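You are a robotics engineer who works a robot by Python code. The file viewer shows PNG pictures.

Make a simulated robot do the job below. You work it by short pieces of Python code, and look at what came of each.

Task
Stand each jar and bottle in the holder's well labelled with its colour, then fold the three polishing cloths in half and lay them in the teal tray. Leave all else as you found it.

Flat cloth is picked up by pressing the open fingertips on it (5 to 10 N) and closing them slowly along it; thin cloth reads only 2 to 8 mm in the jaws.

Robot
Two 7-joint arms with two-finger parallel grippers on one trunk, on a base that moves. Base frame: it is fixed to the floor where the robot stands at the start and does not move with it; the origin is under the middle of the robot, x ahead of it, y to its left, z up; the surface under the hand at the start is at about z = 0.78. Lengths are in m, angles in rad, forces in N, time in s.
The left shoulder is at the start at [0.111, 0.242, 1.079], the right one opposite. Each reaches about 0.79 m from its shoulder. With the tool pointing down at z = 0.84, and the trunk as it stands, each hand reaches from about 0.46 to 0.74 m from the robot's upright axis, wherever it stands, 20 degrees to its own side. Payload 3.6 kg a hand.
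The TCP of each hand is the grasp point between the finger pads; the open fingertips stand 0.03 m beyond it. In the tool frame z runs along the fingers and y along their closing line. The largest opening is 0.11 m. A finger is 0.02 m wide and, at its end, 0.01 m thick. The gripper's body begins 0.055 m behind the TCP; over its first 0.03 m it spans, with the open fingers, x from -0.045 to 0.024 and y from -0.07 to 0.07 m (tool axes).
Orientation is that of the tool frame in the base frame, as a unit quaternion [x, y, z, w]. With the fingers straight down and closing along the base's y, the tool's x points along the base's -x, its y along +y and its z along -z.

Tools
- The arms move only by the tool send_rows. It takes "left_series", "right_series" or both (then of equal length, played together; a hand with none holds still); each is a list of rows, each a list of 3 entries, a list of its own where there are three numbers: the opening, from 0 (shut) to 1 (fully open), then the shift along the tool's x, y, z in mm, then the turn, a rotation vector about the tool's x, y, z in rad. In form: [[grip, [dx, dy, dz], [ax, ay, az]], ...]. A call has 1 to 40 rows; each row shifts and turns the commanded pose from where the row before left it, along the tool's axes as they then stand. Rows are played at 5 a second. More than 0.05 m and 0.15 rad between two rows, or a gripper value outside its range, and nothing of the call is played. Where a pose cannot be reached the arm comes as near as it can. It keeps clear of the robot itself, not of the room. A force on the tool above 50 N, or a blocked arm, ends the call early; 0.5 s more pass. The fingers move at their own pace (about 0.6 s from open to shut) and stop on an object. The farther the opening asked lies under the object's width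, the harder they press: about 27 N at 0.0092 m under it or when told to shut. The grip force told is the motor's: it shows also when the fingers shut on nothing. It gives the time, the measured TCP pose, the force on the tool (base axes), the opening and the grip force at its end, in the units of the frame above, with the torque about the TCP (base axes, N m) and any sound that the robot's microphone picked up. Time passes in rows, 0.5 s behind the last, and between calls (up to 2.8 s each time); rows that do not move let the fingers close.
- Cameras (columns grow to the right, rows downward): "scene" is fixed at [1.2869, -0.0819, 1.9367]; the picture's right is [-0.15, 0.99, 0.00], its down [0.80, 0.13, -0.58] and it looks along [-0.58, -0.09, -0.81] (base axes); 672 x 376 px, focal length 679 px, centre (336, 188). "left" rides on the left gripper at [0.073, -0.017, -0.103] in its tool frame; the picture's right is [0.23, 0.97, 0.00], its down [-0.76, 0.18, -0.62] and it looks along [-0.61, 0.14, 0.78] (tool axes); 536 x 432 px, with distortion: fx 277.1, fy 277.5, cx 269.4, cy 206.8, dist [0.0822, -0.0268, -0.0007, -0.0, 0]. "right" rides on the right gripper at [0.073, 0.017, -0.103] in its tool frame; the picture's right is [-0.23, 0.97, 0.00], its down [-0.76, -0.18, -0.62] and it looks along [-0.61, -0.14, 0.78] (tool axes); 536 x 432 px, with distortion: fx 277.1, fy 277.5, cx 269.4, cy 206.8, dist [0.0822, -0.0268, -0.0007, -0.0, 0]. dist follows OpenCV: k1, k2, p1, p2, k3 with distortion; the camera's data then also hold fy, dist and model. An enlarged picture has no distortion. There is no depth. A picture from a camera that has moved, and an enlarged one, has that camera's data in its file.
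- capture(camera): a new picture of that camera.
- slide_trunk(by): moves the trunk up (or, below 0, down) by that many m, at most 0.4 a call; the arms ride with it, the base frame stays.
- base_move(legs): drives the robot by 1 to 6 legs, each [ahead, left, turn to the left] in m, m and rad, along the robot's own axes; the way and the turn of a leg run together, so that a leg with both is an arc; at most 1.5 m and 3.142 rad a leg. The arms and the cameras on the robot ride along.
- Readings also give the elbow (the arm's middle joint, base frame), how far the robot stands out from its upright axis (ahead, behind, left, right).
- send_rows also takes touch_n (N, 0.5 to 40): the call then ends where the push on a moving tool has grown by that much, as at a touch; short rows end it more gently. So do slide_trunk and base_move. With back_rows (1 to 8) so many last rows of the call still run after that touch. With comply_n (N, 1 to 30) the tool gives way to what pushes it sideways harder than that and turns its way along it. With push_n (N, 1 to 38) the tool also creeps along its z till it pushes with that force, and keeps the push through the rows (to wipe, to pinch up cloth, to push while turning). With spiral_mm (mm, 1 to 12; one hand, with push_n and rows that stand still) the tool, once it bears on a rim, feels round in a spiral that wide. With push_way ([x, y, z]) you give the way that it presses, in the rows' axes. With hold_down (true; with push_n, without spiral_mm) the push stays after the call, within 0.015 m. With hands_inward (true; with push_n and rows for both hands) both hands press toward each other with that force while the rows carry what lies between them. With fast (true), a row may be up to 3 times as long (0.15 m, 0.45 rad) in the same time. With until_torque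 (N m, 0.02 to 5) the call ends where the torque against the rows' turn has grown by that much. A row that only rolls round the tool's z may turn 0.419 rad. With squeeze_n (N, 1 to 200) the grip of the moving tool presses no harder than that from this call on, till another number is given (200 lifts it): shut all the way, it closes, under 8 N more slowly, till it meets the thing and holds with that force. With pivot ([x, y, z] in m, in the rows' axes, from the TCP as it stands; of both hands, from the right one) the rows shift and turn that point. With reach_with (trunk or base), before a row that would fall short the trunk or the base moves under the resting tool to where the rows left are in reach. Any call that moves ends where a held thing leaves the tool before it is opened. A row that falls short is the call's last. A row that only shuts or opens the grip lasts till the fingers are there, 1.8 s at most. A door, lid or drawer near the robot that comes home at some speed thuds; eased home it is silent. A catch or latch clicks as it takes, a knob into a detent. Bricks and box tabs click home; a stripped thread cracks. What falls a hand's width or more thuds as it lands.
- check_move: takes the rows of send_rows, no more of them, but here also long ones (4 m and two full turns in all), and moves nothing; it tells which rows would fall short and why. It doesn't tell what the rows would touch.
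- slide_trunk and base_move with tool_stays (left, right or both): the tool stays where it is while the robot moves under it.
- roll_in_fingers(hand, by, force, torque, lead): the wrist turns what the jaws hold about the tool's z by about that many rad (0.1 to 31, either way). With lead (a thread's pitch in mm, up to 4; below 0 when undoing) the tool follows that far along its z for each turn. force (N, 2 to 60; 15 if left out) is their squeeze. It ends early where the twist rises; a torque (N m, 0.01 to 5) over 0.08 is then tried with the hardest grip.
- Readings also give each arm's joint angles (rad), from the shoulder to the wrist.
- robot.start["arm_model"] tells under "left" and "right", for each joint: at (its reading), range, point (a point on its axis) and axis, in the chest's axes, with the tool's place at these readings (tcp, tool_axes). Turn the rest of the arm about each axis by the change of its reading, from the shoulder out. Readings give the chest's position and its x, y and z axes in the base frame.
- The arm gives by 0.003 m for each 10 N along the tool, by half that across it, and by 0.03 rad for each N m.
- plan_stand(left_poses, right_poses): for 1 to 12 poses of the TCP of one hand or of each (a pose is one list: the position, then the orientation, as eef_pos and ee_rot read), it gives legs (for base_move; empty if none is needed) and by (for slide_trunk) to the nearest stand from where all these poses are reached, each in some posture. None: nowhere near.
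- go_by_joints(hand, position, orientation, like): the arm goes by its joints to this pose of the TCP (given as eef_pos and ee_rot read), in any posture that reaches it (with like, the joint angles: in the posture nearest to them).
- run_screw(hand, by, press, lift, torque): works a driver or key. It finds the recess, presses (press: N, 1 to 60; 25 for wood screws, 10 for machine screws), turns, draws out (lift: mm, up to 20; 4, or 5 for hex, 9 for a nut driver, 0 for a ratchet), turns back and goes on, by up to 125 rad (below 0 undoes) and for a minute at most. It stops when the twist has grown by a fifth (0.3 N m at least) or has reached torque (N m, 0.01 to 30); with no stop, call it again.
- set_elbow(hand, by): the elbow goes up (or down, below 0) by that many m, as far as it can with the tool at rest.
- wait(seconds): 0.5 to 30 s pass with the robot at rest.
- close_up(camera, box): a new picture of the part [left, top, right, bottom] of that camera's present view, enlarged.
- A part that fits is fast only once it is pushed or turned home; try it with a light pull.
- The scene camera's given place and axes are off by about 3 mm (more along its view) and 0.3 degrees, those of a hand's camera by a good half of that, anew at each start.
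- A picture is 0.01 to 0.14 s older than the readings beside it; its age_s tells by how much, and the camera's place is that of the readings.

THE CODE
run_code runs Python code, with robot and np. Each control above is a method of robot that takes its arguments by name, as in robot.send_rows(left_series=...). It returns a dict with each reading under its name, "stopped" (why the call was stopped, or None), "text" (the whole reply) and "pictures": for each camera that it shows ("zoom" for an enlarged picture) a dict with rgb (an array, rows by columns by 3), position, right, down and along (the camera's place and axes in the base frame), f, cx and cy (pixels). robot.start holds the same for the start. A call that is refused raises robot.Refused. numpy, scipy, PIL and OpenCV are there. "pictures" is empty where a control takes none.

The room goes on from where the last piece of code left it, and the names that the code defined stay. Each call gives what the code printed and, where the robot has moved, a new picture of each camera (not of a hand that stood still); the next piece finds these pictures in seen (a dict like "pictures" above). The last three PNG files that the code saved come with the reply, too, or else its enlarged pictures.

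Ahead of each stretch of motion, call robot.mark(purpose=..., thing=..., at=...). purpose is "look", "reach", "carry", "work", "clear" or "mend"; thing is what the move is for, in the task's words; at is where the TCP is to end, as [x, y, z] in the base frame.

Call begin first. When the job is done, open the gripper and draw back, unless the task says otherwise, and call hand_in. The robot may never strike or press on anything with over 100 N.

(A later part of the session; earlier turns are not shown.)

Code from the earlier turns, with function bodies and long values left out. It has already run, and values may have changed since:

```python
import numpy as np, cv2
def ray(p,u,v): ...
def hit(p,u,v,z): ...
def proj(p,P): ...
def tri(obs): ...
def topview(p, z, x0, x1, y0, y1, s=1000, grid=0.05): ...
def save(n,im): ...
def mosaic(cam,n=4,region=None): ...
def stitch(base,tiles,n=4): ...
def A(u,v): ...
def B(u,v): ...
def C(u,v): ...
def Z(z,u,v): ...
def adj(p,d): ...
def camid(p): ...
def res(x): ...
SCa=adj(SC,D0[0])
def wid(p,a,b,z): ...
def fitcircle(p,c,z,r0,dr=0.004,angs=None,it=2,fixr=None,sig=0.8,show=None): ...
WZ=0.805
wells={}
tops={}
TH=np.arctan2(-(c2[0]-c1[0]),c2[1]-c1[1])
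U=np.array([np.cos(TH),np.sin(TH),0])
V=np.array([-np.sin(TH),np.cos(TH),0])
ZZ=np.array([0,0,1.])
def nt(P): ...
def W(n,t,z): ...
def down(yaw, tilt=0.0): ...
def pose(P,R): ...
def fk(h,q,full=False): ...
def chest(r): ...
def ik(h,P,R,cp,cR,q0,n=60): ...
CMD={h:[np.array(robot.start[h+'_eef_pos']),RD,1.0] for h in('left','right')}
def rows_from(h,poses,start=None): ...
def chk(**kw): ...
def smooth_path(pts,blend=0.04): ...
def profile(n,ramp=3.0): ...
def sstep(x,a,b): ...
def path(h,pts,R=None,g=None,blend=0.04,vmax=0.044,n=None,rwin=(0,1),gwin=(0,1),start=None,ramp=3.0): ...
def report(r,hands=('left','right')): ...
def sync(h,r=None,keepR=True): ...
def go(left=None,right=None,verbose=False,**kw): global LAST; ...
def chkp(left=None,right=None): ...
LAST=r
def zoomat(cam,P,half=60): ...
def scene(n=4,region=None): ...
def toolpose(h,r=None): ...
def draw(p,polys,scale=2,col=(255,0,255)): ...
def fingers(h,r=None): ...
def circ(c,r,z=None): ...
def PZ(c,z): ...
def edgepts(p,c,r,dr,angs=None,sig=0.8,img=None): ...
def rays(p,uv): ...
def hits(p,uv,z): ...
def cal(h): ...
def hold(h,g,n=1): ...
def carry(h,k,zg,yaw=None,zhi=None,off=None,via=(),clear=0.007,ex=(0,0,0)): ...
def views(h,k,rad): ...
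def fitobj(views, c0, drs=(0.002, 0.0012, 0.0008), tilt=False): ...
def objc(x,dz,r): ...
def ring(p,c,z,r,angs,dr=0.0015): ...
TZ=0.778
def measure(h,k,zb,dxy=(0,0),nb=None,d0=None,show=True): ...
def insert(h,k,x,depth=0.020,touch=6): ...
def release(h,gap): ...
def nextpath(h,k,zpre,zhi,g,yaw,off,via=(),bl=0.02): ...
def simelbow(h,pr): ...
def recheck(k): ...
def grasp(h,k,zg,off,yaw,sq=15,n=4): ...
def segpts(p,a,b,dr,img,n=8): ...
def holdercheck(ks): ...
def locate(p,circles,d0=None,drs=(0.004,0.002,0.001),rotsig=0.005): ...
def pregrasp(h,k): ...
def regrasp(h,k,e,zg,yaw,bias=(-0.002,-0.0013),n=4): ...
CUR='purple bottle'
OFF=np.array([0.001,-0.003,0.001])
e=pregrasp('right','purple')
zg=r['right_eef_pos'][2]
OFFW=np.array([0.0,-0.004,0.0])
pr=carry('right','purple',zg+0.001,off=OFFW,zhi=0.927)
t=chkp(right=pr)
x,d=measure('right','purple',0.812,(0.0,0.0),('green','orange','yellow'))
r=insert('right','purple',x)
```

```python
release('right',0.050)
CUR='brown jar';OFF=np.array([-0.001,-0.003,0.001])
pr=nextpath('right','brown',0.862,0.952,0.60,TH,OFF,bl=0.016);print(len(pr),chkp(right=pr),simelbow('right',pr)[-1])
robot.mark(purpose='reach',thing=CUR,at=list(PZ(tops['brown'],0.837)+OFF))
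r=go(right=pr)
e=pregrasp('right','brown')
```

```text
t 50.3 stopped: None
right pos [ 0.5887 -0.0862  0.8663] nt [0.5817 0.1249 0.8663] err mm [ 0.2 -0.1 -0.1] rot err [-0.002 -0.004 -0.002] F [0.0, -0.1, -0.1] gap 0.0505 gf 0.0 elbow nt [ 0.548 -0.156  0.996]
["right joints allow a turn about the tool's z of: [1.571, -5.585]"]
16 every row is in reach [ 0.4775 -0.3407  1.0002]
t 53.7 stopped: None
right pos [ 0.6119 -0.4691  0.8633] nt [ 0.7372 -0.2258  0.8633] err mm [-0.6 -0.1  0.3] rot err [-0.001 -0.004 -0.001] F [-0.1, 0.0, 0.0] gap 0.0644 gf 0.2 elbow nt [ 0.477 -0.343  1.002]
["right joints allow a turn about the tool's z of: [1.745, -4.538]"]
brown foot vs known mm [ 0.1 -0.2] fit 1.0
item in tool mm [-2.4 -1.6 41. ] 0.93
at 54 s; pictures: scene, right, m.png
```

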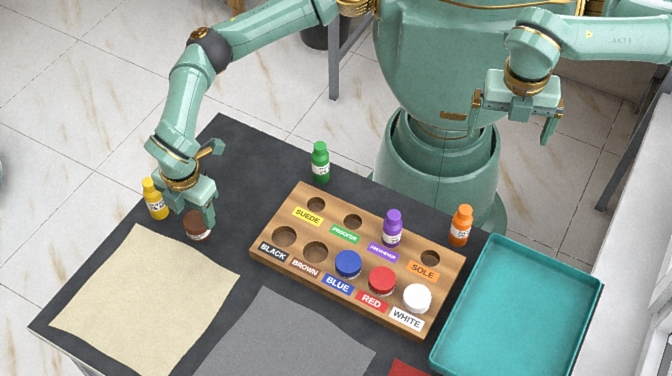

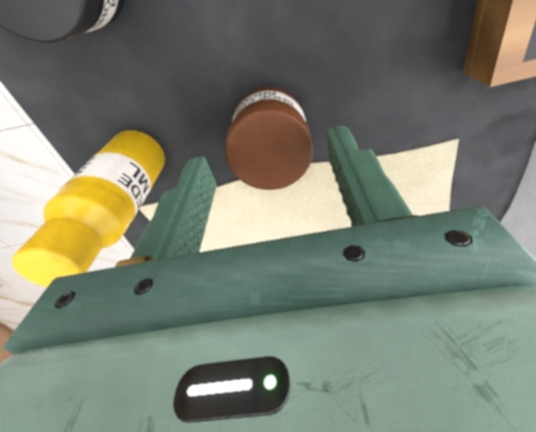

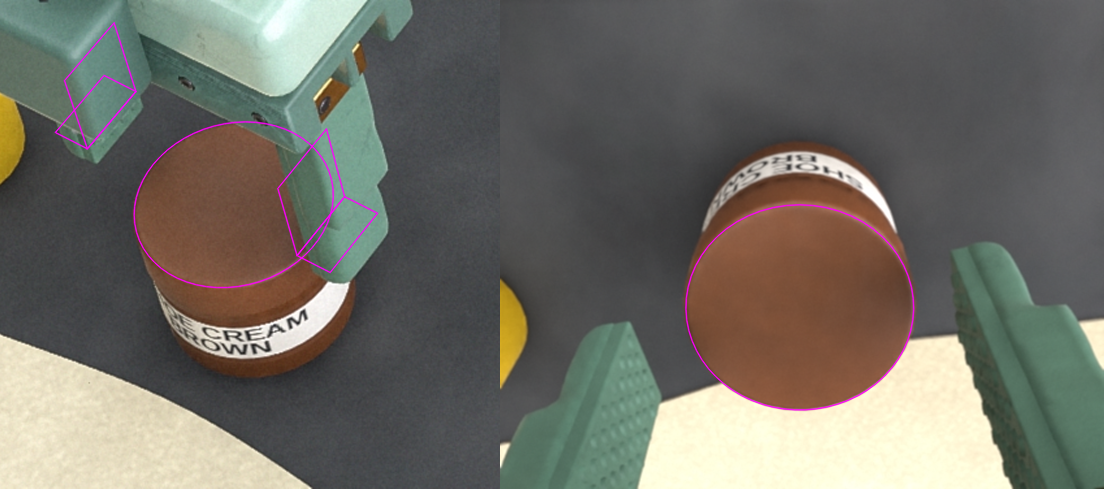

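```python
r=regrasp('right','brown',e,0.837,TH)
assert 0.045<r['right_finger_gap']<0.052 and not r['stopped']
zg=r['right_eef_pos'][2]
OFFW=np.array([0.0005,-0.0038,0.0])
pr=carry('right','brown',zg+0.001,off=OFFW,zhi=0.90);t=chkp(right=pr);print(len(pr),t,simelbow('right',pr)[-1]);assert t.startswith('every')
robot.mark(purpose='carry',thing=CUR,at=list(PZ(wells['brown'],0.845)+OFFW))
r=go(right=pr)
x,d=measure('right','brown',0.812,(0.0,0.0),('black',))
```

```text
grasp offset mm [-1.3 -3.6  1. ]
t 55.9 stopped: None
right pos [ 0.6125 -0.4693  0.8377] nt [ 0.7378 -0.2258  0.8377] err mm [ 0.3  0.2 -0.3] rot err [-0.002  0.    -0.001] F [-0.1, 0.0, 0.0] gap 0.0486 gf 13.1 elbow nt [ 0.474 -0.342  0.991]
["right joints allow a turn about the tool's z of: [1.745, -4.538]"]
11 every row is in reach [ 0.5349 -0.2313  0.9916]
t 58.5 stopped: None
right pos [ 0.6406 -0.2273  0.8703] nt [0.6796 0.0108 0.8703] err mm [ 1.1  0.1 -0.4] rot err [-0.006  0.001 -0.004] F [0.0, -0.1, -0.8] gap 0.0486 gf 12.9 elbow nt [ 0.535 -0.231  0.994]
["right joints allow a turn about the tool's z of: [1.222, -5.236]"]
cam [-0.0011  0.0044 -0.0004  0.0054  0.0013  0.0061] 157 0.87
tilt [-0.  0.] [(33, 0.0, 1.0), (33, 0.0, 1.0), (25, -0.02, 1.0), (25, -0.01, 1.0), (26, -0.03, 1.0)] offset mm [ 0.63 -0.59  7.19]
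tilt [-0.0011  0.0063] [(33, -0.0, 1.0), (33, -0.01, 1.0), (25, -0.02, 1.0), (25, -0.03, 1.0), (26, -0.03, 1.0)] offset mm [ 0.64 -0.67  7.21]
scene only [ 0.53 -0.61  7.  ]
at 59 s; pictures: scene, right, m.png
```

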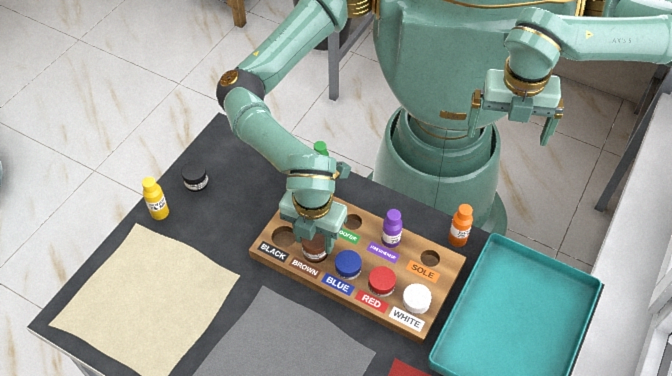

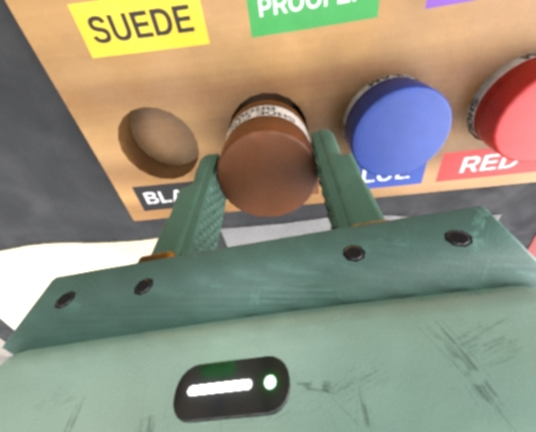

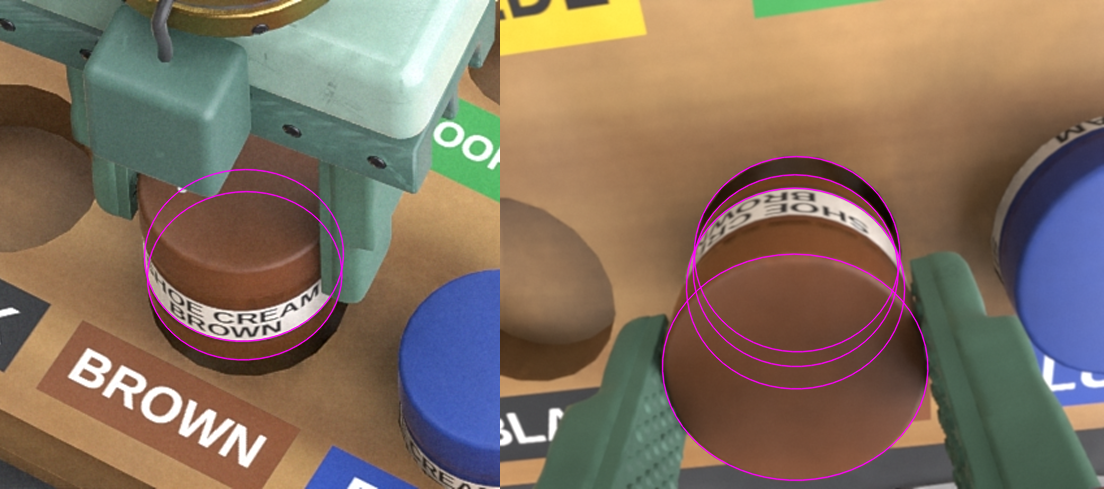

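```python
def insert_ok(h,k,x):
    z0=LAST[h+'_eef_pos'][2];r=insert(h,k,x);dep=z0-r[h+'_eef_pos'][2]-(x[2]-WZ)
    assert dep>0.0165,'not down';return r
r=insert_ok('right','brown',x)
release('right',0.058)
CUR='black jar';OFF=np.array([0,-0.003,0.001])
pr=nextpath('right','black',0.862,0.895,0.60,TH,OFF);print(len(pr),chkp(right=pr),simelbow('right',pr)[-1])
robot.mark(purpose='reach',thing=CUR,at=list(PZ(tops['black'],0.837)+OFF))
r=go(right=pr)
e=pregrasp('right','black')
```

```text
t 60.8 stopped: stopped in row 7 (right hand): the force on the tool changed by as much as was asked; the commanded pose now lies on the row's line, as far along as the tool got
right pos [ 0.6402 -0.2269  0.845 ] nt [0.6791 0.011  0.845 ] err mm [ 1.4 -0.1  3.5] rot err [-0.002 -0.002 -0.002] F [0.0, -0.1, -0.8] gap 0.0486 gf 13.2 elbow nt [ 0.53  -0.23   0.978]
["right joints allow a turn about the tool's z of: [1.222, -5.061]", "stopped in row 7 (right hand): the force on the tool changed by as much as was asked; the commanded pose now lies on the row's line, as far along as the tool got"]
foot below rim mm 18.1
t 61.3 stopped: None
right pos [ 0.6402 -0.227   0.8443] nt [0.6792 0.0109 0.8443] err mm [ 0.  -0.1 -0.7] rot err [-0.002  0.    -0.002] F [0.1, -0.2, 0.0] gap 0.0578 gf 0.1 elbow nt [ 0.529 -0.231  0.977]
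["right joints allow a turn about the tool's z of: [1.222, -5.061]"]
12 every row is in reach [ 0.3822 -0.4271  1.0765]
t 64.1 stopped: None
right pos [ 0.4949 -0.5065  0.8625] nt [ 0.6406 -0.3017  0.8625] err mm [-1.3  0.4 -0.5] rot err [ 0.002 -0.002  0.003] F [0.4, -0.1, 0.3] gap 0.0657 gf 0.0 elbow nt [ 0.38  -0.428  1.078]
["right joints allow a turn about the tool's z of: [1.745, -4.014]"]
black foot vs known mm [ 0.1 -0.4] fit 1.0
item in tool mm [-2.8 -1.4 40.2] 0.88
at 64 s; pictures: scene, right, m.png
```

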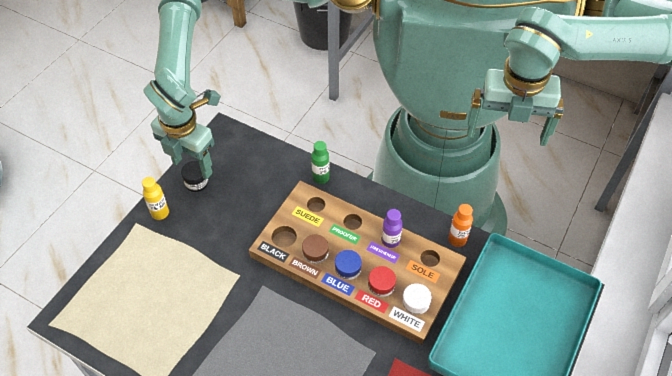

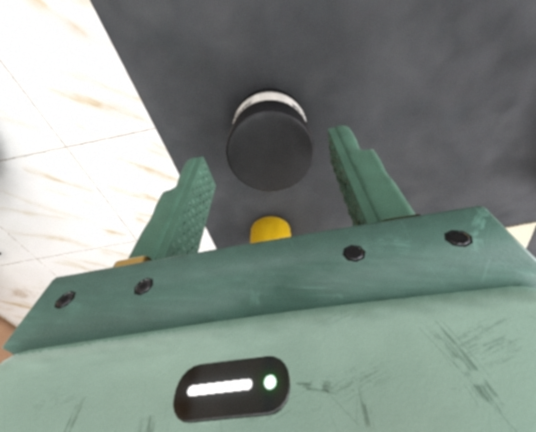

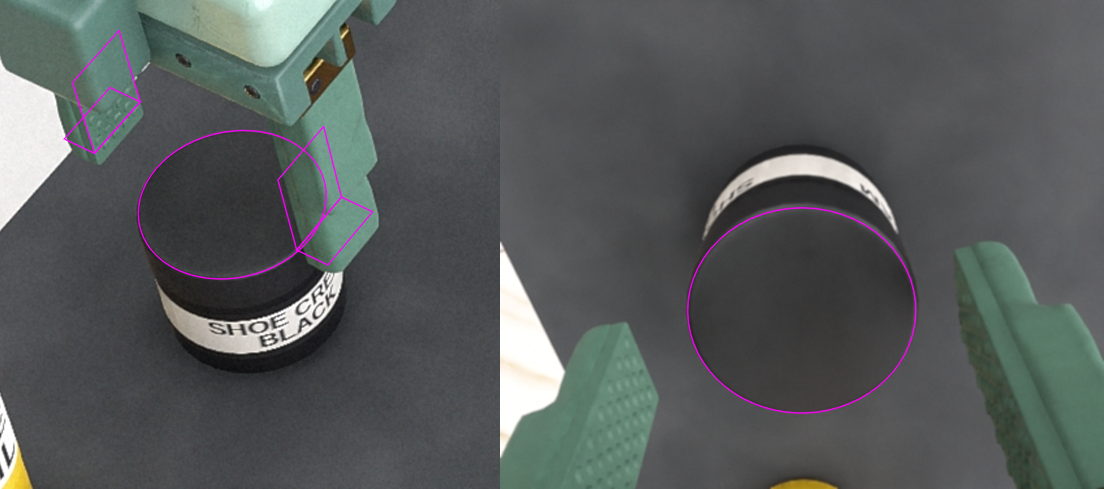

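```python
r=regrasp('right','black',e,0.837,TH)
assert 0.045<r['right_finger_gap']<0.052 and not r['stopped']
zg=r['right_eef_pos'][2]
OFFW=np.array([0.0003,-0.0032,0.0])
pr=carry('right','black',zg+0.001,off=OFFW,zhi=0.90);t=chkp(right=pr);print(len(pr),t,simelbow('right',pr)[-1]);assert t.startswith('every')
robot.mark(purpose='carry',thing=CUR,at=list(PZ(wells['black'],0.845)+OFFW))
r=go(right=pr)
x,d=measure('right','black',0.812,(0.0,0.0),())
```

```text
grasp offset mm [-0.5 -2.9  1. ]
t 66.4 stopped: None
right pos [ 0.4961 -0.507   0.8385] nt [ 0.6419 -0.3018  0.8385] err mm [ 0.4 -0.2  0.5] rot err [ 0.004 -0.001 -0.005] F [1.4, 0.7, 1.4] gap 0.0488 gf 13.1 elbow nt [ 0.383 -0.426  1.073]
["right joints allow a turn about the tool's z of: [1.92, -4.014]"]
11 every row is in reach [ 0.5111 -0.2864  0.9919]
t 69.0 stopped: None
right pos [ 0.6152 -0.2941  0.8711] nt [ 0.6792 -0.0607  0.8711] err mm [ 0.9 -0.5 -0.4] rot err [-0.004  0.002 -0.002] F [0.2, -0.2, -0.8] gap 0.0488 gf 13.0 elbow nt [ 0.512 -0.288  0.998]
["right joints allow a turn about the tool's z of: [1.396, -5.061]"]
cam [-0.0012  0.0046 -0.0007  0.0046 -0.0019  0.0055] 61 0.8
tilt [-0.  0.] [(33, -0.02, 0.91), (33, -0.01, 1.0), (25, -0.09, 1.0), (25, -0.09, 1.0), (26, -0.1, 1.0)] offset mm [-0.04 -0.66  7.1 ]
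tilt [-0.0102  0.0139] [(33, -0.08, 0.88), (33, 0.01, 1.0), (25, 0.01, 0.96), (25, -0.07, 1.0), (26, -0.05, 1.0)] offset mm [ 0.12 -0.88  7.1 ]
scene only [-0.14 -0.94  7.  ]
at 69 s; pictures: scene, right, m.png
```

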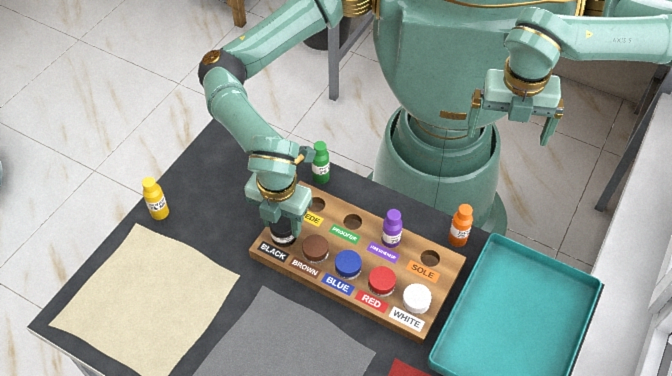

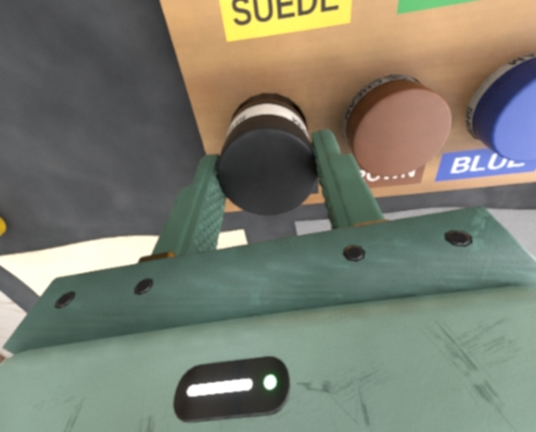

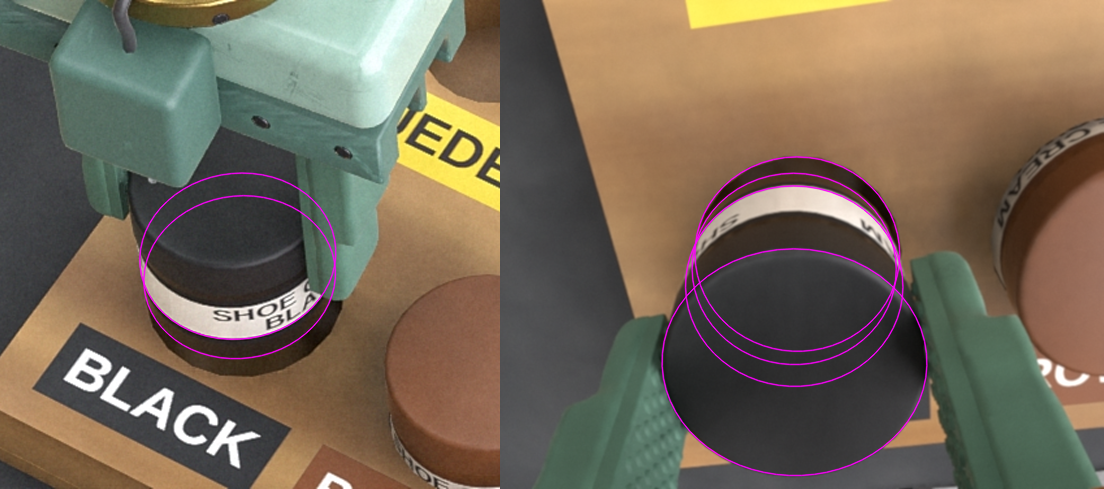

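```python
r=insert_ok('right','black',x)
release('right',0.058)
CUR='green bottle';OFF=np.array([-0.001,-0.003,0.001])
pr=nextpath('right','green',0.917,0.945,0.53,TH,OFF,bl=0.045);t=chkp(right=pr+path('right',[PZ(tops['green'],0.858)],start=pr[-1]));print(len(pr),t,simelbow('right',pr)[-1]);assert t.startswith('every')
robot.mark(purpose='reach',thing=CUR,at=list(PZ(tops['green'],0.858)+OFF))
r=go(right=pr)
e=pregrasp('right','green')
```

```text
t 71.3 stopped: stopped in row 7 (right hand): the force on the tool changed by as much as was asked; the commanded pose now lies on the row's line, as far along as the tool got
right pos [ 0.6153 -0.2933  0.8456] nt [ 0.679  -0.0599  0.8456] err mm [ 1.1 -0.6  3.2] rot err [-0.002  0.002 -0.002] F [-0.2, -0.4, 2.3] gap 0.0488 gf 13.0 elbow nt [ 0.507 -0.286  0.98 ]
["right joints allow a turn about the tool's z of: [1.396, -5.061]", "stopped in row 7 (right hand): the force on the tool changed by as much as was asked; the commanded pose now lies on the row's line, as far along as the tool got"]
foot below rim mm 18.4
t 71.8 stopped: None
right pos [ 0.615  -0.2934  0.8447] nt [ 0.6787 -0.0601  0.8447] err mm [-0.3 -0.1 -0.9] rot err [-0.001  0.004 -0.002] F [0.1, -0.1, -0.1] gap 0.058 gf 0.2 elbow nt [ 0.507 -0.286  0.98 ]
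["right joints allow a turn about the tool's z of: [1.396, -5.061]"]
10 every row is in reach [ 0.4687 -0.3631  1.0503]
t 74.3 stopped: None
right pos [ 0.4387 -0.2495  0.9175] nt [ 0.4982 -0.0805  0.9175] err mm [-0.9  1.  -0.5] rot err [-0.004  0.001 -0.001] F [0.2, -0.2, 0.0] gap 0.058 gf 0.1 elbow nt [ 0.469 -0.363  1.054]
["right joints allow a turn about the tool's z of: [0.698, -5.76]"]
green foot vs known mm [-0.3  0. ] fit 1.0
item in tool mm [-4.3 -0.  33.2] 0.98
at 74 s; pictures: scene, right, m.png
```

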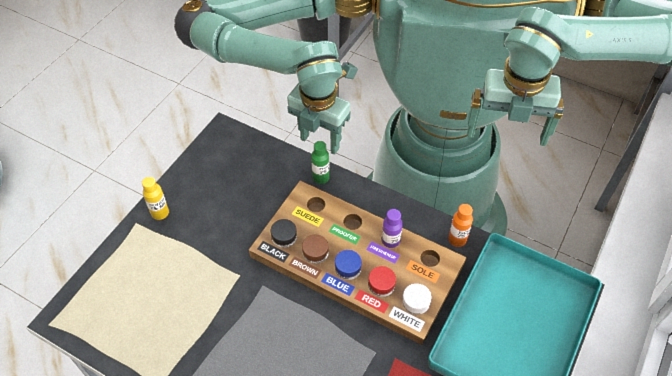

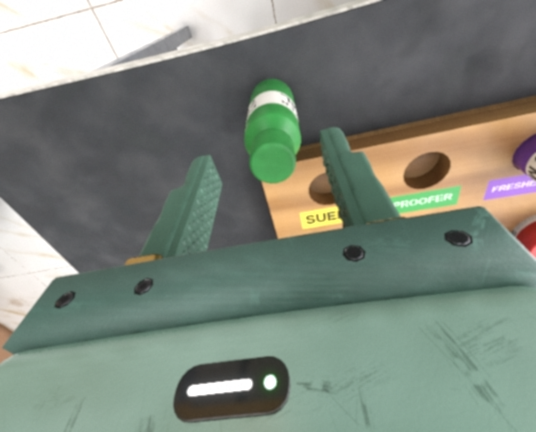

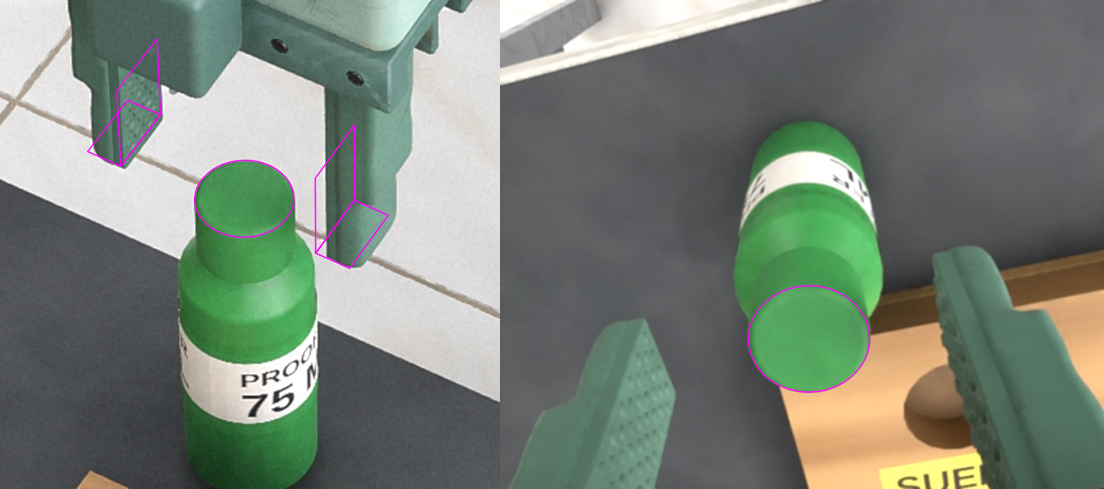

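```python
r=regrasp('right','green',e,0.858,TH,n=5)
assert 0.032<r['right_finger_gap']<0.039 and not r['stopped']
zg=r['right_eef_pos'][2]
OFFW=np.array([0.0005,-0.003,0.0])
pr=carry('right','green',zg+0.001,off=OFFW,zhi=0.915);t=chkp(right=pr);print(len(pr),t,simelbow('right',pr)[-1]);assert t.startswith('every')
robot.mark(purpose='carry',thing=CUR,at=list(PZ(wells['green'],0.865)+OFFW))
r=go(right=pr)
x,d=measure('right','green',0.812,(0.0,0.0),('orange','yellow'))
```

```text
grasp offset mm [ 0.7 -1.6  1. ]
t 77.0 stopped: None
right pos [ 0.4417 -0.2494  0.8596] nt [ 0.501  -0.0794  0.8596] err mm [ 0.4 -0.3  0.6] rot err [-0.004 -0.001  0.001] F [1.4, 0.3, 1.3] gap 0.0348 gf 13.4 elbow nt [ 0.462 -0.365  1.022]
["right joints allow a turn about the tool's z of: [0.698, -5.76]"]
8 every row is in reach [ 0.5372 -0.2373  1.0135]
t 79.1 stopped: None
right pos [ 0.5604 -0.166   0.893 ] nt [0.5831 0.0402 0.893 ] err mm [ 1.  -0.4  0.4] rot err [-0.004  0.001  0.   ] F [0.1, -0.1, -1.0] gap 0.0346 gf 16.3 elbow nt [ 0.538 -0.237  1.016]
["right joints allow a turn about the tool's z of: [1.396, -5.585]"]
cam [0.0004 0.0049 0.0008 0.0025 0.0143 0.003 ] 162 0.7
tilt [ 0. -0.] [(33, -0.07, 0.97), (33, 0.02, 0.97), (25, 0.1, 1.0), (25, 0.01, 0.96), (25, 0.01, 0.88)] offset mm [ 0.59 -0.63  7.91]
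tilt [0.0086 0.0091] [(33, 0.01, 1.0), (33, -0.06, 0.67), (25, 0.1, 0.96), (25, 0.05, 0.88), (25, -0.03, 0.88)] offset mm [ 0.39 -0.8   7.93]
scene only [-0.02 -0.92  7.  ]
at 79 s; pictures: scene, right, m.png
```

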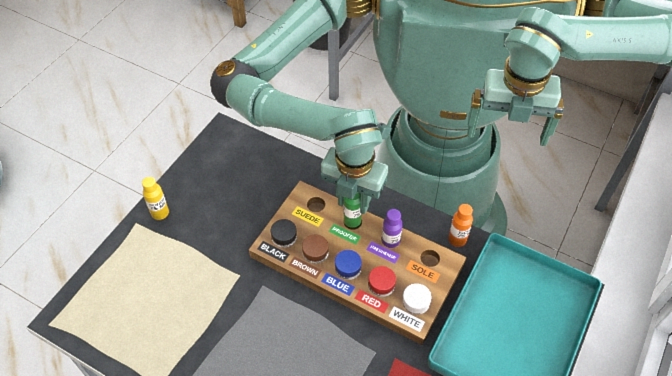

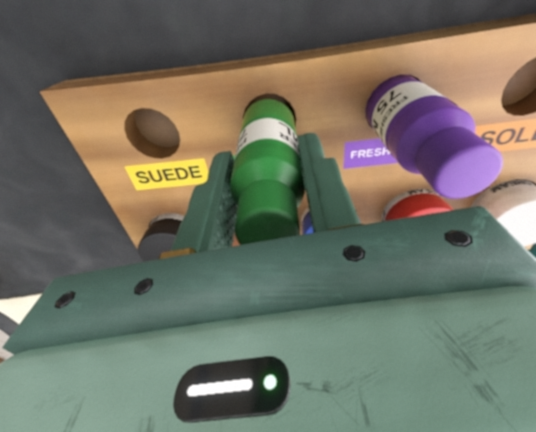

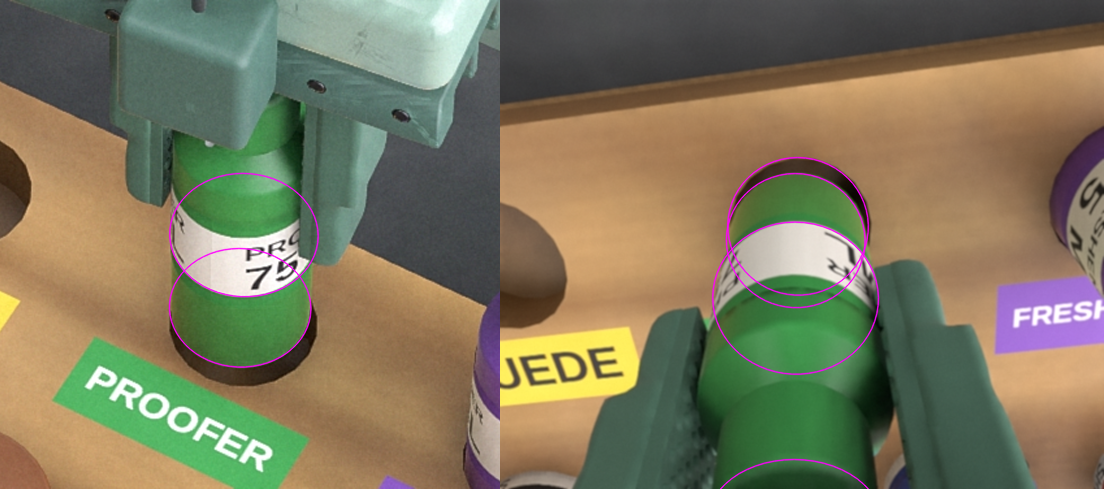

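```python
x[0]=wells['green'][0]+0.0003;x[1]=wells['green'][1]-0.0009;x[2]=WZ+0.0075
r=insert_ok('right','green',x)
release('right',0.050)
CUR='yellow bottle';OFF=np.array([-0.001,-0.003,0.001]);OFFL=np.array([0.003,0.003,-0.001])
pr=nextpath('right','yellow',0.917,0.952,0.53,TH,OFF,bl=0.016)
sync('left',keepR=False)
pl=path('left',[PZ(tops['orange'],0.98)+OFFL,PZ(tops['orange'],0.917)+OFFL],R=down(-0.1),g=0.53,n=len(pr)-4,gwin=(0,0.7));pl=hold('left',1.0,4)+pl
t=chkp(pl,pr);print(len(pr),t,simelbow('right',pr)[-1],simelbow('left',pl+path('left',[PZ(tops['orange'],0.858)],start=pl[-1]))[[5,10,-1]]);assert t.startswith('every')
robot.mark(purpose='reach',thing='yellow bottle and orange bottle',at=list(PZ(tops['yellow'],0.858)+OFF))
r=go(pl,pr)
e=pregrasp('right','yellow');import shutil;shutil.copy('m.png','m0.png')
eL=pregrasp('left','orange')
```

```text
t 81.2 stopped: stopped in row 7 (right hand): the force on the tool changed by as much as was asked; the commanded pose now lies on the row's line, as far along as the tool got
right pos [ 0.5601 -0.1651  0.8679] nt [0.5825 0.0409 0.8679] err mm [ 1.  -0.4  4.8] rot err [-0.004  0.001 -0.002] F [0.2, -0.1, -1.1] gap 0.0346 gf 15.6 elbow nt [ 0.534 -0.237  0.999]
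["right joints allow a turn about the tool's z of: [0.873, -5.585]", "stopped in row 7 (right hand): the force on the tool changed by as much as was asked; the commanded pose now lies on the row's line, as far along as the tool got"]
foot below rim mm 17.6
t 81.8 stopped: None
right pos [ 0.5596 -0.1653  0.8672] nt [0.5821 0.0406 0.8672] err mm [-0.5 -0.2 -0.7] rot err [-0.004  0.001 -0.002] F [0.2, -0.1, -0.2] gap 0.0505 gf 0.1 elbow nt [ 0.533 -0.239  0.999]
["right joints allow a turn about the tool's z of: [0.873, -5.585]"]
15 every row is in reach [ 0.4617 -0.3677  1.0393] [[0.2805 0.4901 1.2339]
 [0.3273 0.4756 1.1668]
 [0.3415 0.4759 1.0898]]
t 85.1 stopped: None
left pos [0.5527 0.0494 0.9159] nt [0.5006 0.2393 0.9159] err mm [-0.5 -1.1 -0.1] rot err [ 0.004 -0.002  0.002] F [0.1, 0.1, 0.0] gap 0.0587 gf 0.0 elbow nt [0.336 0.476 1.133]
right pos [ 0.5785 -0.5617  0.9176] nt [ 0.7383 -0.3242  0.9176] err mm [-1.4 -0.5 -0.4] rot err [ 0.     0.    -0.001] F [0.2, -0.1, 0.0] gap 0.0576 gf 0.1 elbow nt [ 0.459 -0.37   1.041]
["left joints allow a turn about the tool's z of: [5.585, -1.92]", "right joints allow a turn about the tool's z of: [1.92, -4.363]"]
yellow foot vs known mm [-0.2 -0.1] fit 1.0
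item in tool mm [-0.9 -0.3 33.3] 1.0
orange foot vs known mm [-0.1  0.1] fit 1.0
item in tool mm [-0.6  2.6 33.9] 0.98
at 85 s; pictures: scene, right, left, m0.png, m.png
```

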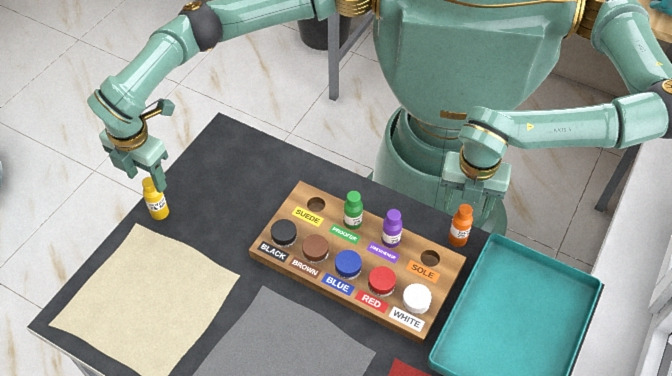

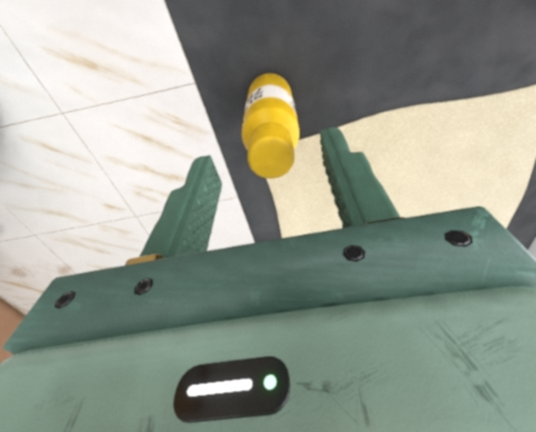

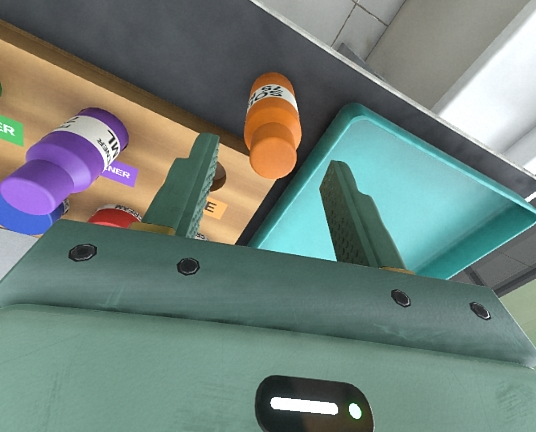

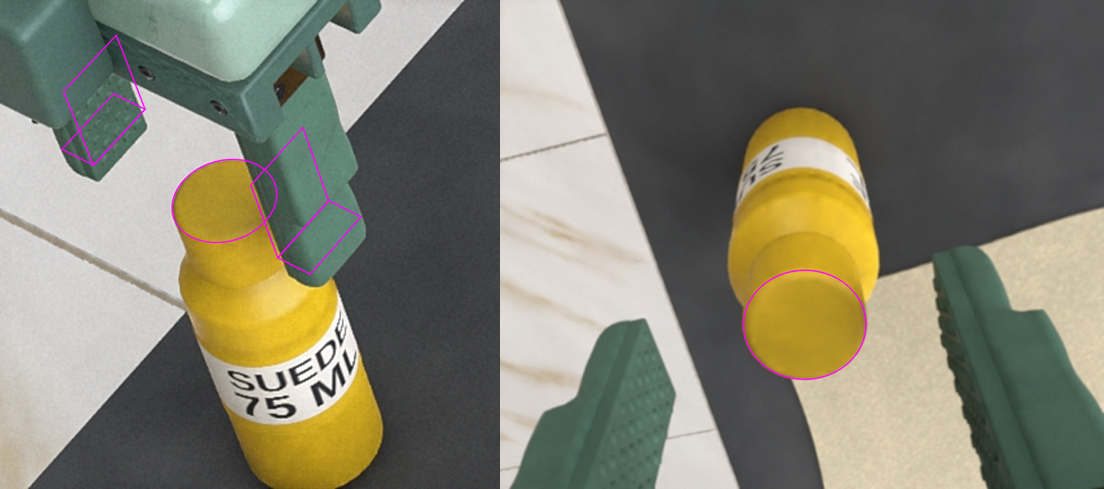

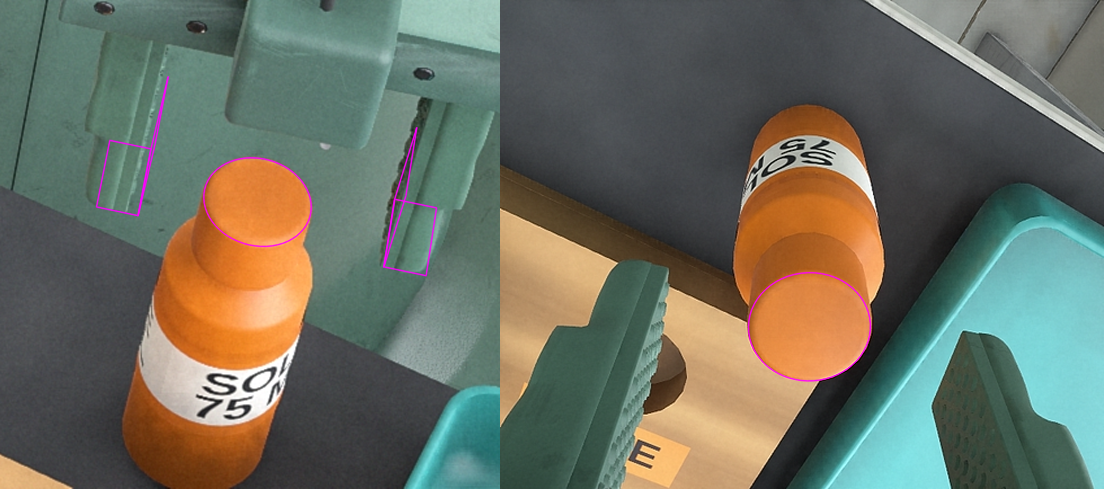

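```python
zh=robot.close_up(camera='left',box=[180,90,380,250])['pictures']['zoom']
save('a.png',draw(zh,fingers('left')))
print(eL)
```

```text
[-0.0006  0.0026  0.0339]
at 85 s; pictures: a.png
```

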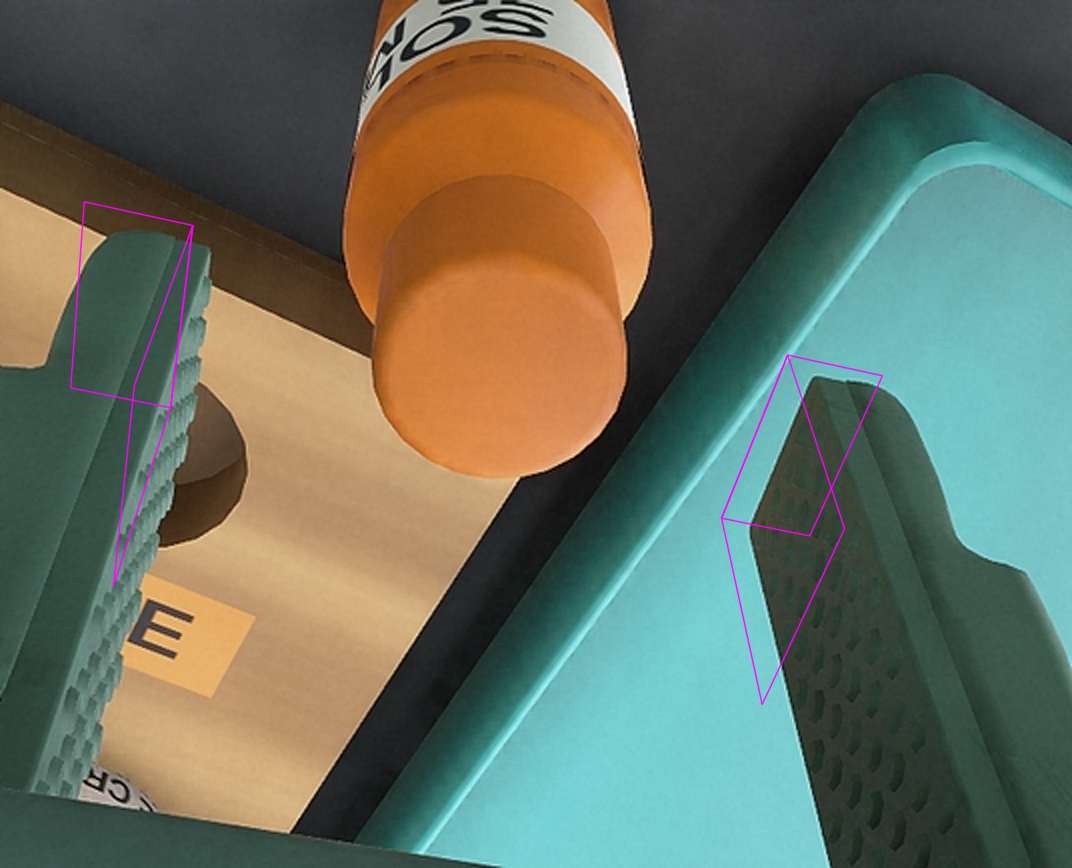

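```python
def grasppath(h,e,zg,yaw,bias,n=5):
    P,R=toolpose(h);sync(h);G=PZ(P+R.apply([e[0]-bias[0],e[1]-bias[1],0]),zg)
    pr=path(h,[G+[0,0,0.03],G],R=down(yaw),n=n,ramp=2,blend=0.01);return pr+[(G,pr[-1][1],0.0)]
pr=grasppath('right',e,0.859,TH,(-0.002,-0.0013));pl=grasppath('left',eL,0.857,-0.1,(-0.0015,0.0023))
CUR='yellow bottle and orange bottle'
robot.mark(purpose='reach',thing=CUR,at=list(pr[-1][0]))
r=go(pl,pr,squeeze_n=15)
assert all(0.032<r[h+'_finger_gap']<0.039 for h in CMD) and not r['stopped']
pr=carry('right','yellow',r['right_eef_pos'][2]+0.001,off=np.array([0,-0.0025,0]),zhi=0.927)
pl=carry('left','orange',r['left_eef_pos'][2]+0.001,off=np.array([0.002,0.0015,0]),zhi=0.912,yaw=-0.1)
t=chkp(pl,pr);print(len(pr),t,simelbow('right',pr)[-1],simelbow('left',pl)[-1]);assert t.startswith('every')
robot.mark(purpose='carry',thing=CUR,at=list(PZ(wells['yellow'],0.865)))
r=go(pl,pr)
x,d=measure('right','yellow',0.812,(0.0,0.0),());shutil.copy('m.png','m0.png')
xL,dL=measure('left','orange',0.812,(0.0,0.0),())
```

```text
t 88.1 stopped: None
left pos [0.5521 0.0503 0.8572] nt [0.4998 0.24   0.8572] err mm [0.2 0.5 0.2] rot err [ 0.     0.002 -0.004] F [-0.4, 0.3, 1.8] gap 0.0346 gf 15.9 elbow nt [0.34  0.478 1.09 ]
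right pos [ 0.5778 -0.5603  0.8596] nt [ 0.7371 -0.3232  0.8596] err mm [-0.   0.1  0.6] rot err [ 0.     0.    -0.001] F [0.7, 0.1, 1.5] gap 0.0346 gf 12.9 elbow nt [ 0.453 -0.372  1.021]
["left joints allow a turn about the tool's z of: [5.411, -1.92]", "right joints allow a turn about the tool's z of: [2.094, -4.189]"]
13 every row is in reach [ 0.5012 -0.3141  1.0167] [0.3718 0.4118 1.0993]
t 91.1 stopped: None
left pos [ 0.6198 -0.0025  0.8912] nt [0.5816 0.2142 0.8912] err mm [-0.1  0.6  1. ] rot err [-0.002 -0.002 -0.004] F [0.0, -0.1, -0.9] gap 0.0346 gf 15.2 elbow nt [0.371 0.414 1.102]
right pos [ 0.5305 -0.2431  0.8924] nt [ 0.582  -0.0425  0.8924] err mm [ 1.1  1.  -0.2] rot err [ 0.002 -0.    -0.006] F [0.1, -0.2, -1.1] gap 0.0346 gf 13.4 elbow nt [ 0.502 -0.314  1.02 ]
["left joints allow a turn about the tool's z of: [5.236, -1.745]", "right joints allow a turn about the tool's z of: [1.047, -5.411]"]
cam [ 0.0003  0.0048 -0.0047  0.0049 -0.0035  0.0048] 44 0.68
tilt [0. 0.] [(33, -0.04, 1.0), (33, 0.01, 1.0), (25, -0.05, 0.72), (25, -0.1, 0.72), (25, 0.27, 0.68)] offset mm [0.89 0.67 7.71]
tilt [0.0026 0.0029] [(33, -0.02, 1.0), (33, -0.01, 1.0), (25, -0.03, 0.76), (25, -0.09, 0.8), (25, 0.14, 0.8)] offset mm [0.82 0.62 7.71]
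scene only [0.37 0.57 7.  ]
cam [-0.0002 -0.0043  0.0021 -0.0008  0.0082 -0.0041] 54 0.61
tilt [0. 0.] [(33, 0.0, 1.0), (33, -0.01, 1.0), (25, 0.19, 0.92), (25, -0.04, 1.0), (25, -0.07, 0.92)] offset mm [ 0.57 -0.09  8.9 ]
tilt [0.003  0.0008] [(33, 0.07, 1.0), (33, -0.03, 0.94), (25, 0.06, 1.0), (25, -0.05, 1.0), (25, -0.02, 0.84)] offset mm [ 0.44 -0.12  8.82]
scene only [-0.49 -0.01  7.  ]
at 91 s; pictures: scene, right, left, m0.png, m.png
```

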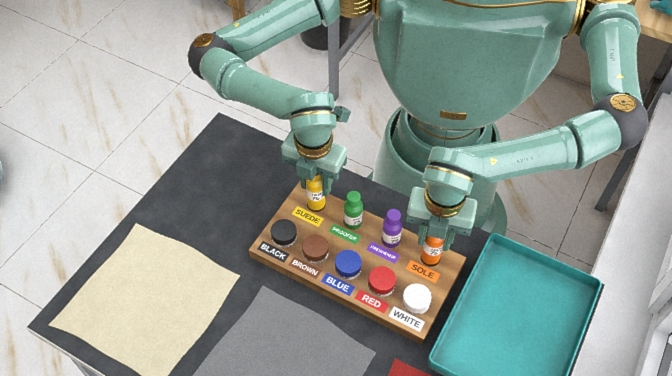

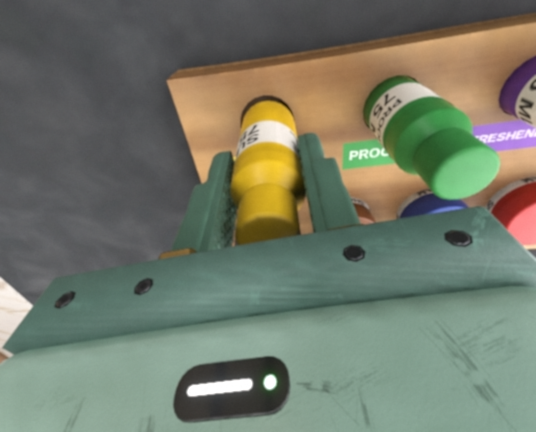

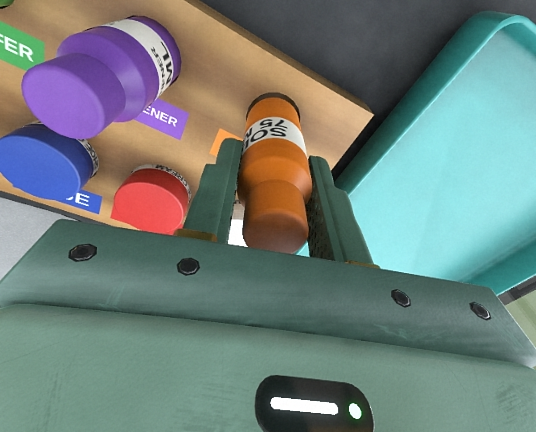

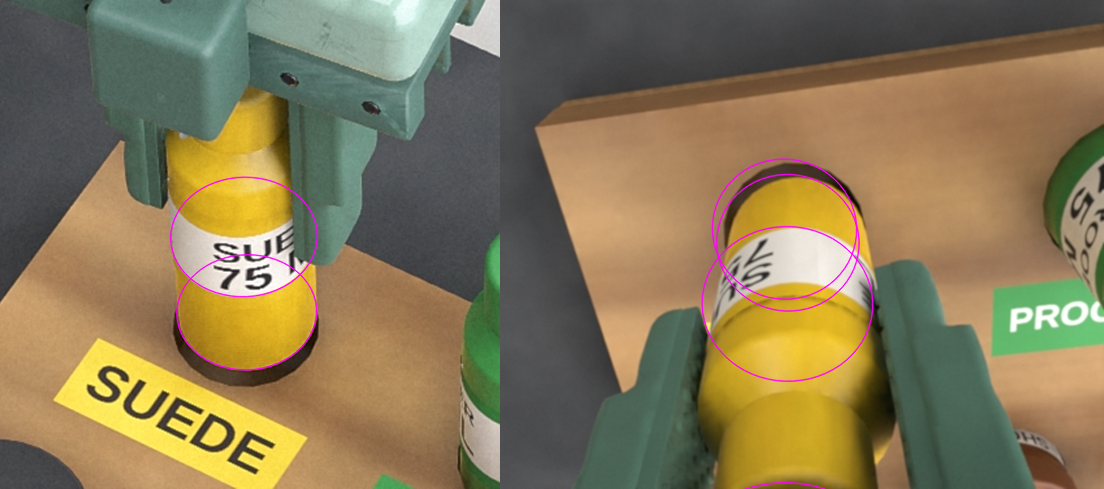

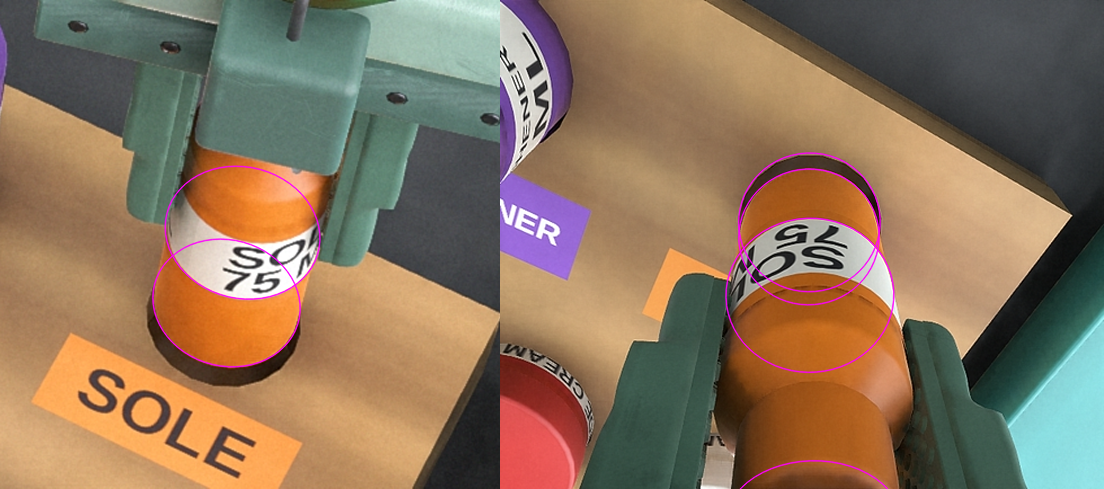

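```python
x[:3]=wells['yellow']+[0.0001,0.00055,0.0065];xL[:3]=wells['orange']+[0.0004,-0.0001,0.0088]
def inspath(h,k,x,depth=0.020):
    P,R,g=CMD[h];o=x[:3]-wells[k];hz=o[2];Q=P-np.r_[o[:2],0]
    return [(Q-[0,0,max(z,0.0005)],R,g) for z in [hz-0.0045,hz-0.002]+list(np.linspace(hz+0.002,hz+depth+0.002,5))]
z0={h:LAST[h+'_eef_pos'][2] for h in CMD}
r=go(inspath('left','orange',xL),inspath('right','yellow',x),touch_n=6)
print('depths',z0['left']-r['left_eef_pos'][2]-0.0088,z0['right']-r['right_eef_pos'][2]-0.0065)
```

```text
t 93.2 stopped: stopped in row 7 (left hand): the force on the tool changed by as much as was asked; the commanded pose now lies on the row's line, as far along as the tool got
left pos [ 0.6195 -0.0022  0.8654] nt [0.5812 0.2143 0.8654] err mm [0.  0.8 6. ] rot err [-0.002 -0.002 -0.004] F [-0.1, 0.1, -0.9] gap 0.0346 gf 15.5 elbow nt [0.372 0.413 1.086]
right pos [ 0.5304 -0.2441  0.8685] nt [ 0.5823 -0.0435  0.8685] err mm [1.1 0.6 4.4] rot err [ 0.     0.    -0.006] F [-0.2, -0.2, -1.0] gap 0.0346 gf 13.2 elbow nt [ 0.498 -0.316  1.006]
["left joints allow a turn about the tool's z of: [5.061, -1.92]", "right joints allow a turn about the tool's z of: [1.047, -5.411]", "stopped in row 7 (left hand): the force on the tool changed by as much as was asked; the commanded pose now lies on the row's line, as far along as the tool got"]
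depths 0.017000000000000043 0.017399999999999922
at 93 s; pictures: scene, right, left
```

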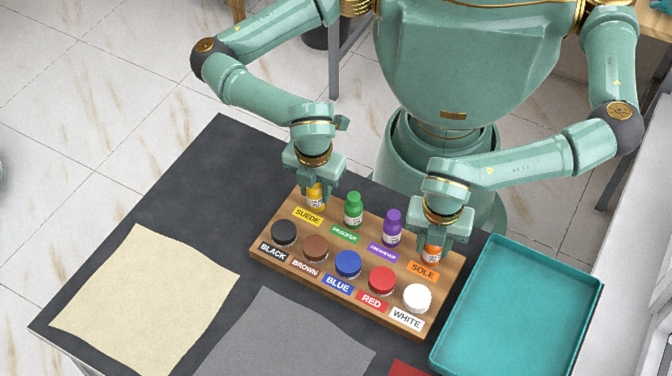

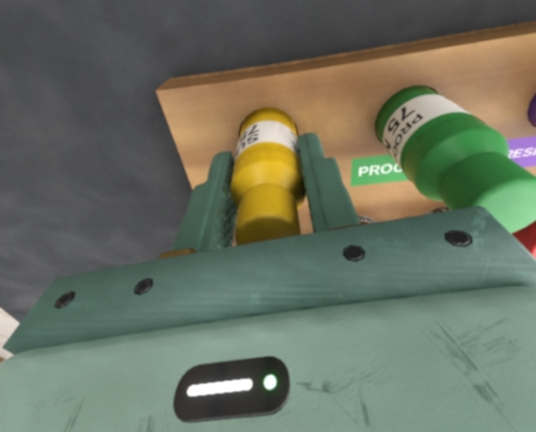

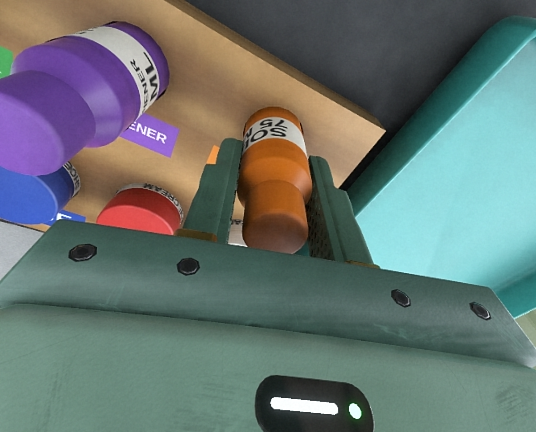

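```python
S2=scene(4,(300,0,672,200))
save('a.png',np.hstack([SCa['rgb'][200:620,1560:2060],S2['rgb'][250:670,1560:2060]]))
for nm,(u,v) in dict(legA=(667,200),legB=(1200,420)).items(): print(nm,nt(hit(SCa,u*2,v*2,0)))
print('bench',nt(hit(SCa,1290*2,70*2,0.78)),nt(hit(SCa,1290*2,70*2,0.9)))
def tableview(p,z,n0,n1,t0,t1,s=1000,grid=0.05):
    q=dict(p);Rm=np.array([U,V,ZZ])
    for k in('position','right','down','along'): q[k]=Rm@np.array(p[k])
    return topview(q,z,n0,n1,t0,t1,s,grid)
save('b.png',tableview(SCa,TZ+0.002,0.42,1.1,-0.42,0.58,s=1200))
```

```text
legA [-0.3423 -0.5254  0.    ]
legB [-0.345   0.5255  0.    ]
bench [-0.2834  0.4078  0.78  ] [-0.1258  0.4042  0.9   ]
at 93 s; pictures: a.png, b.png
```

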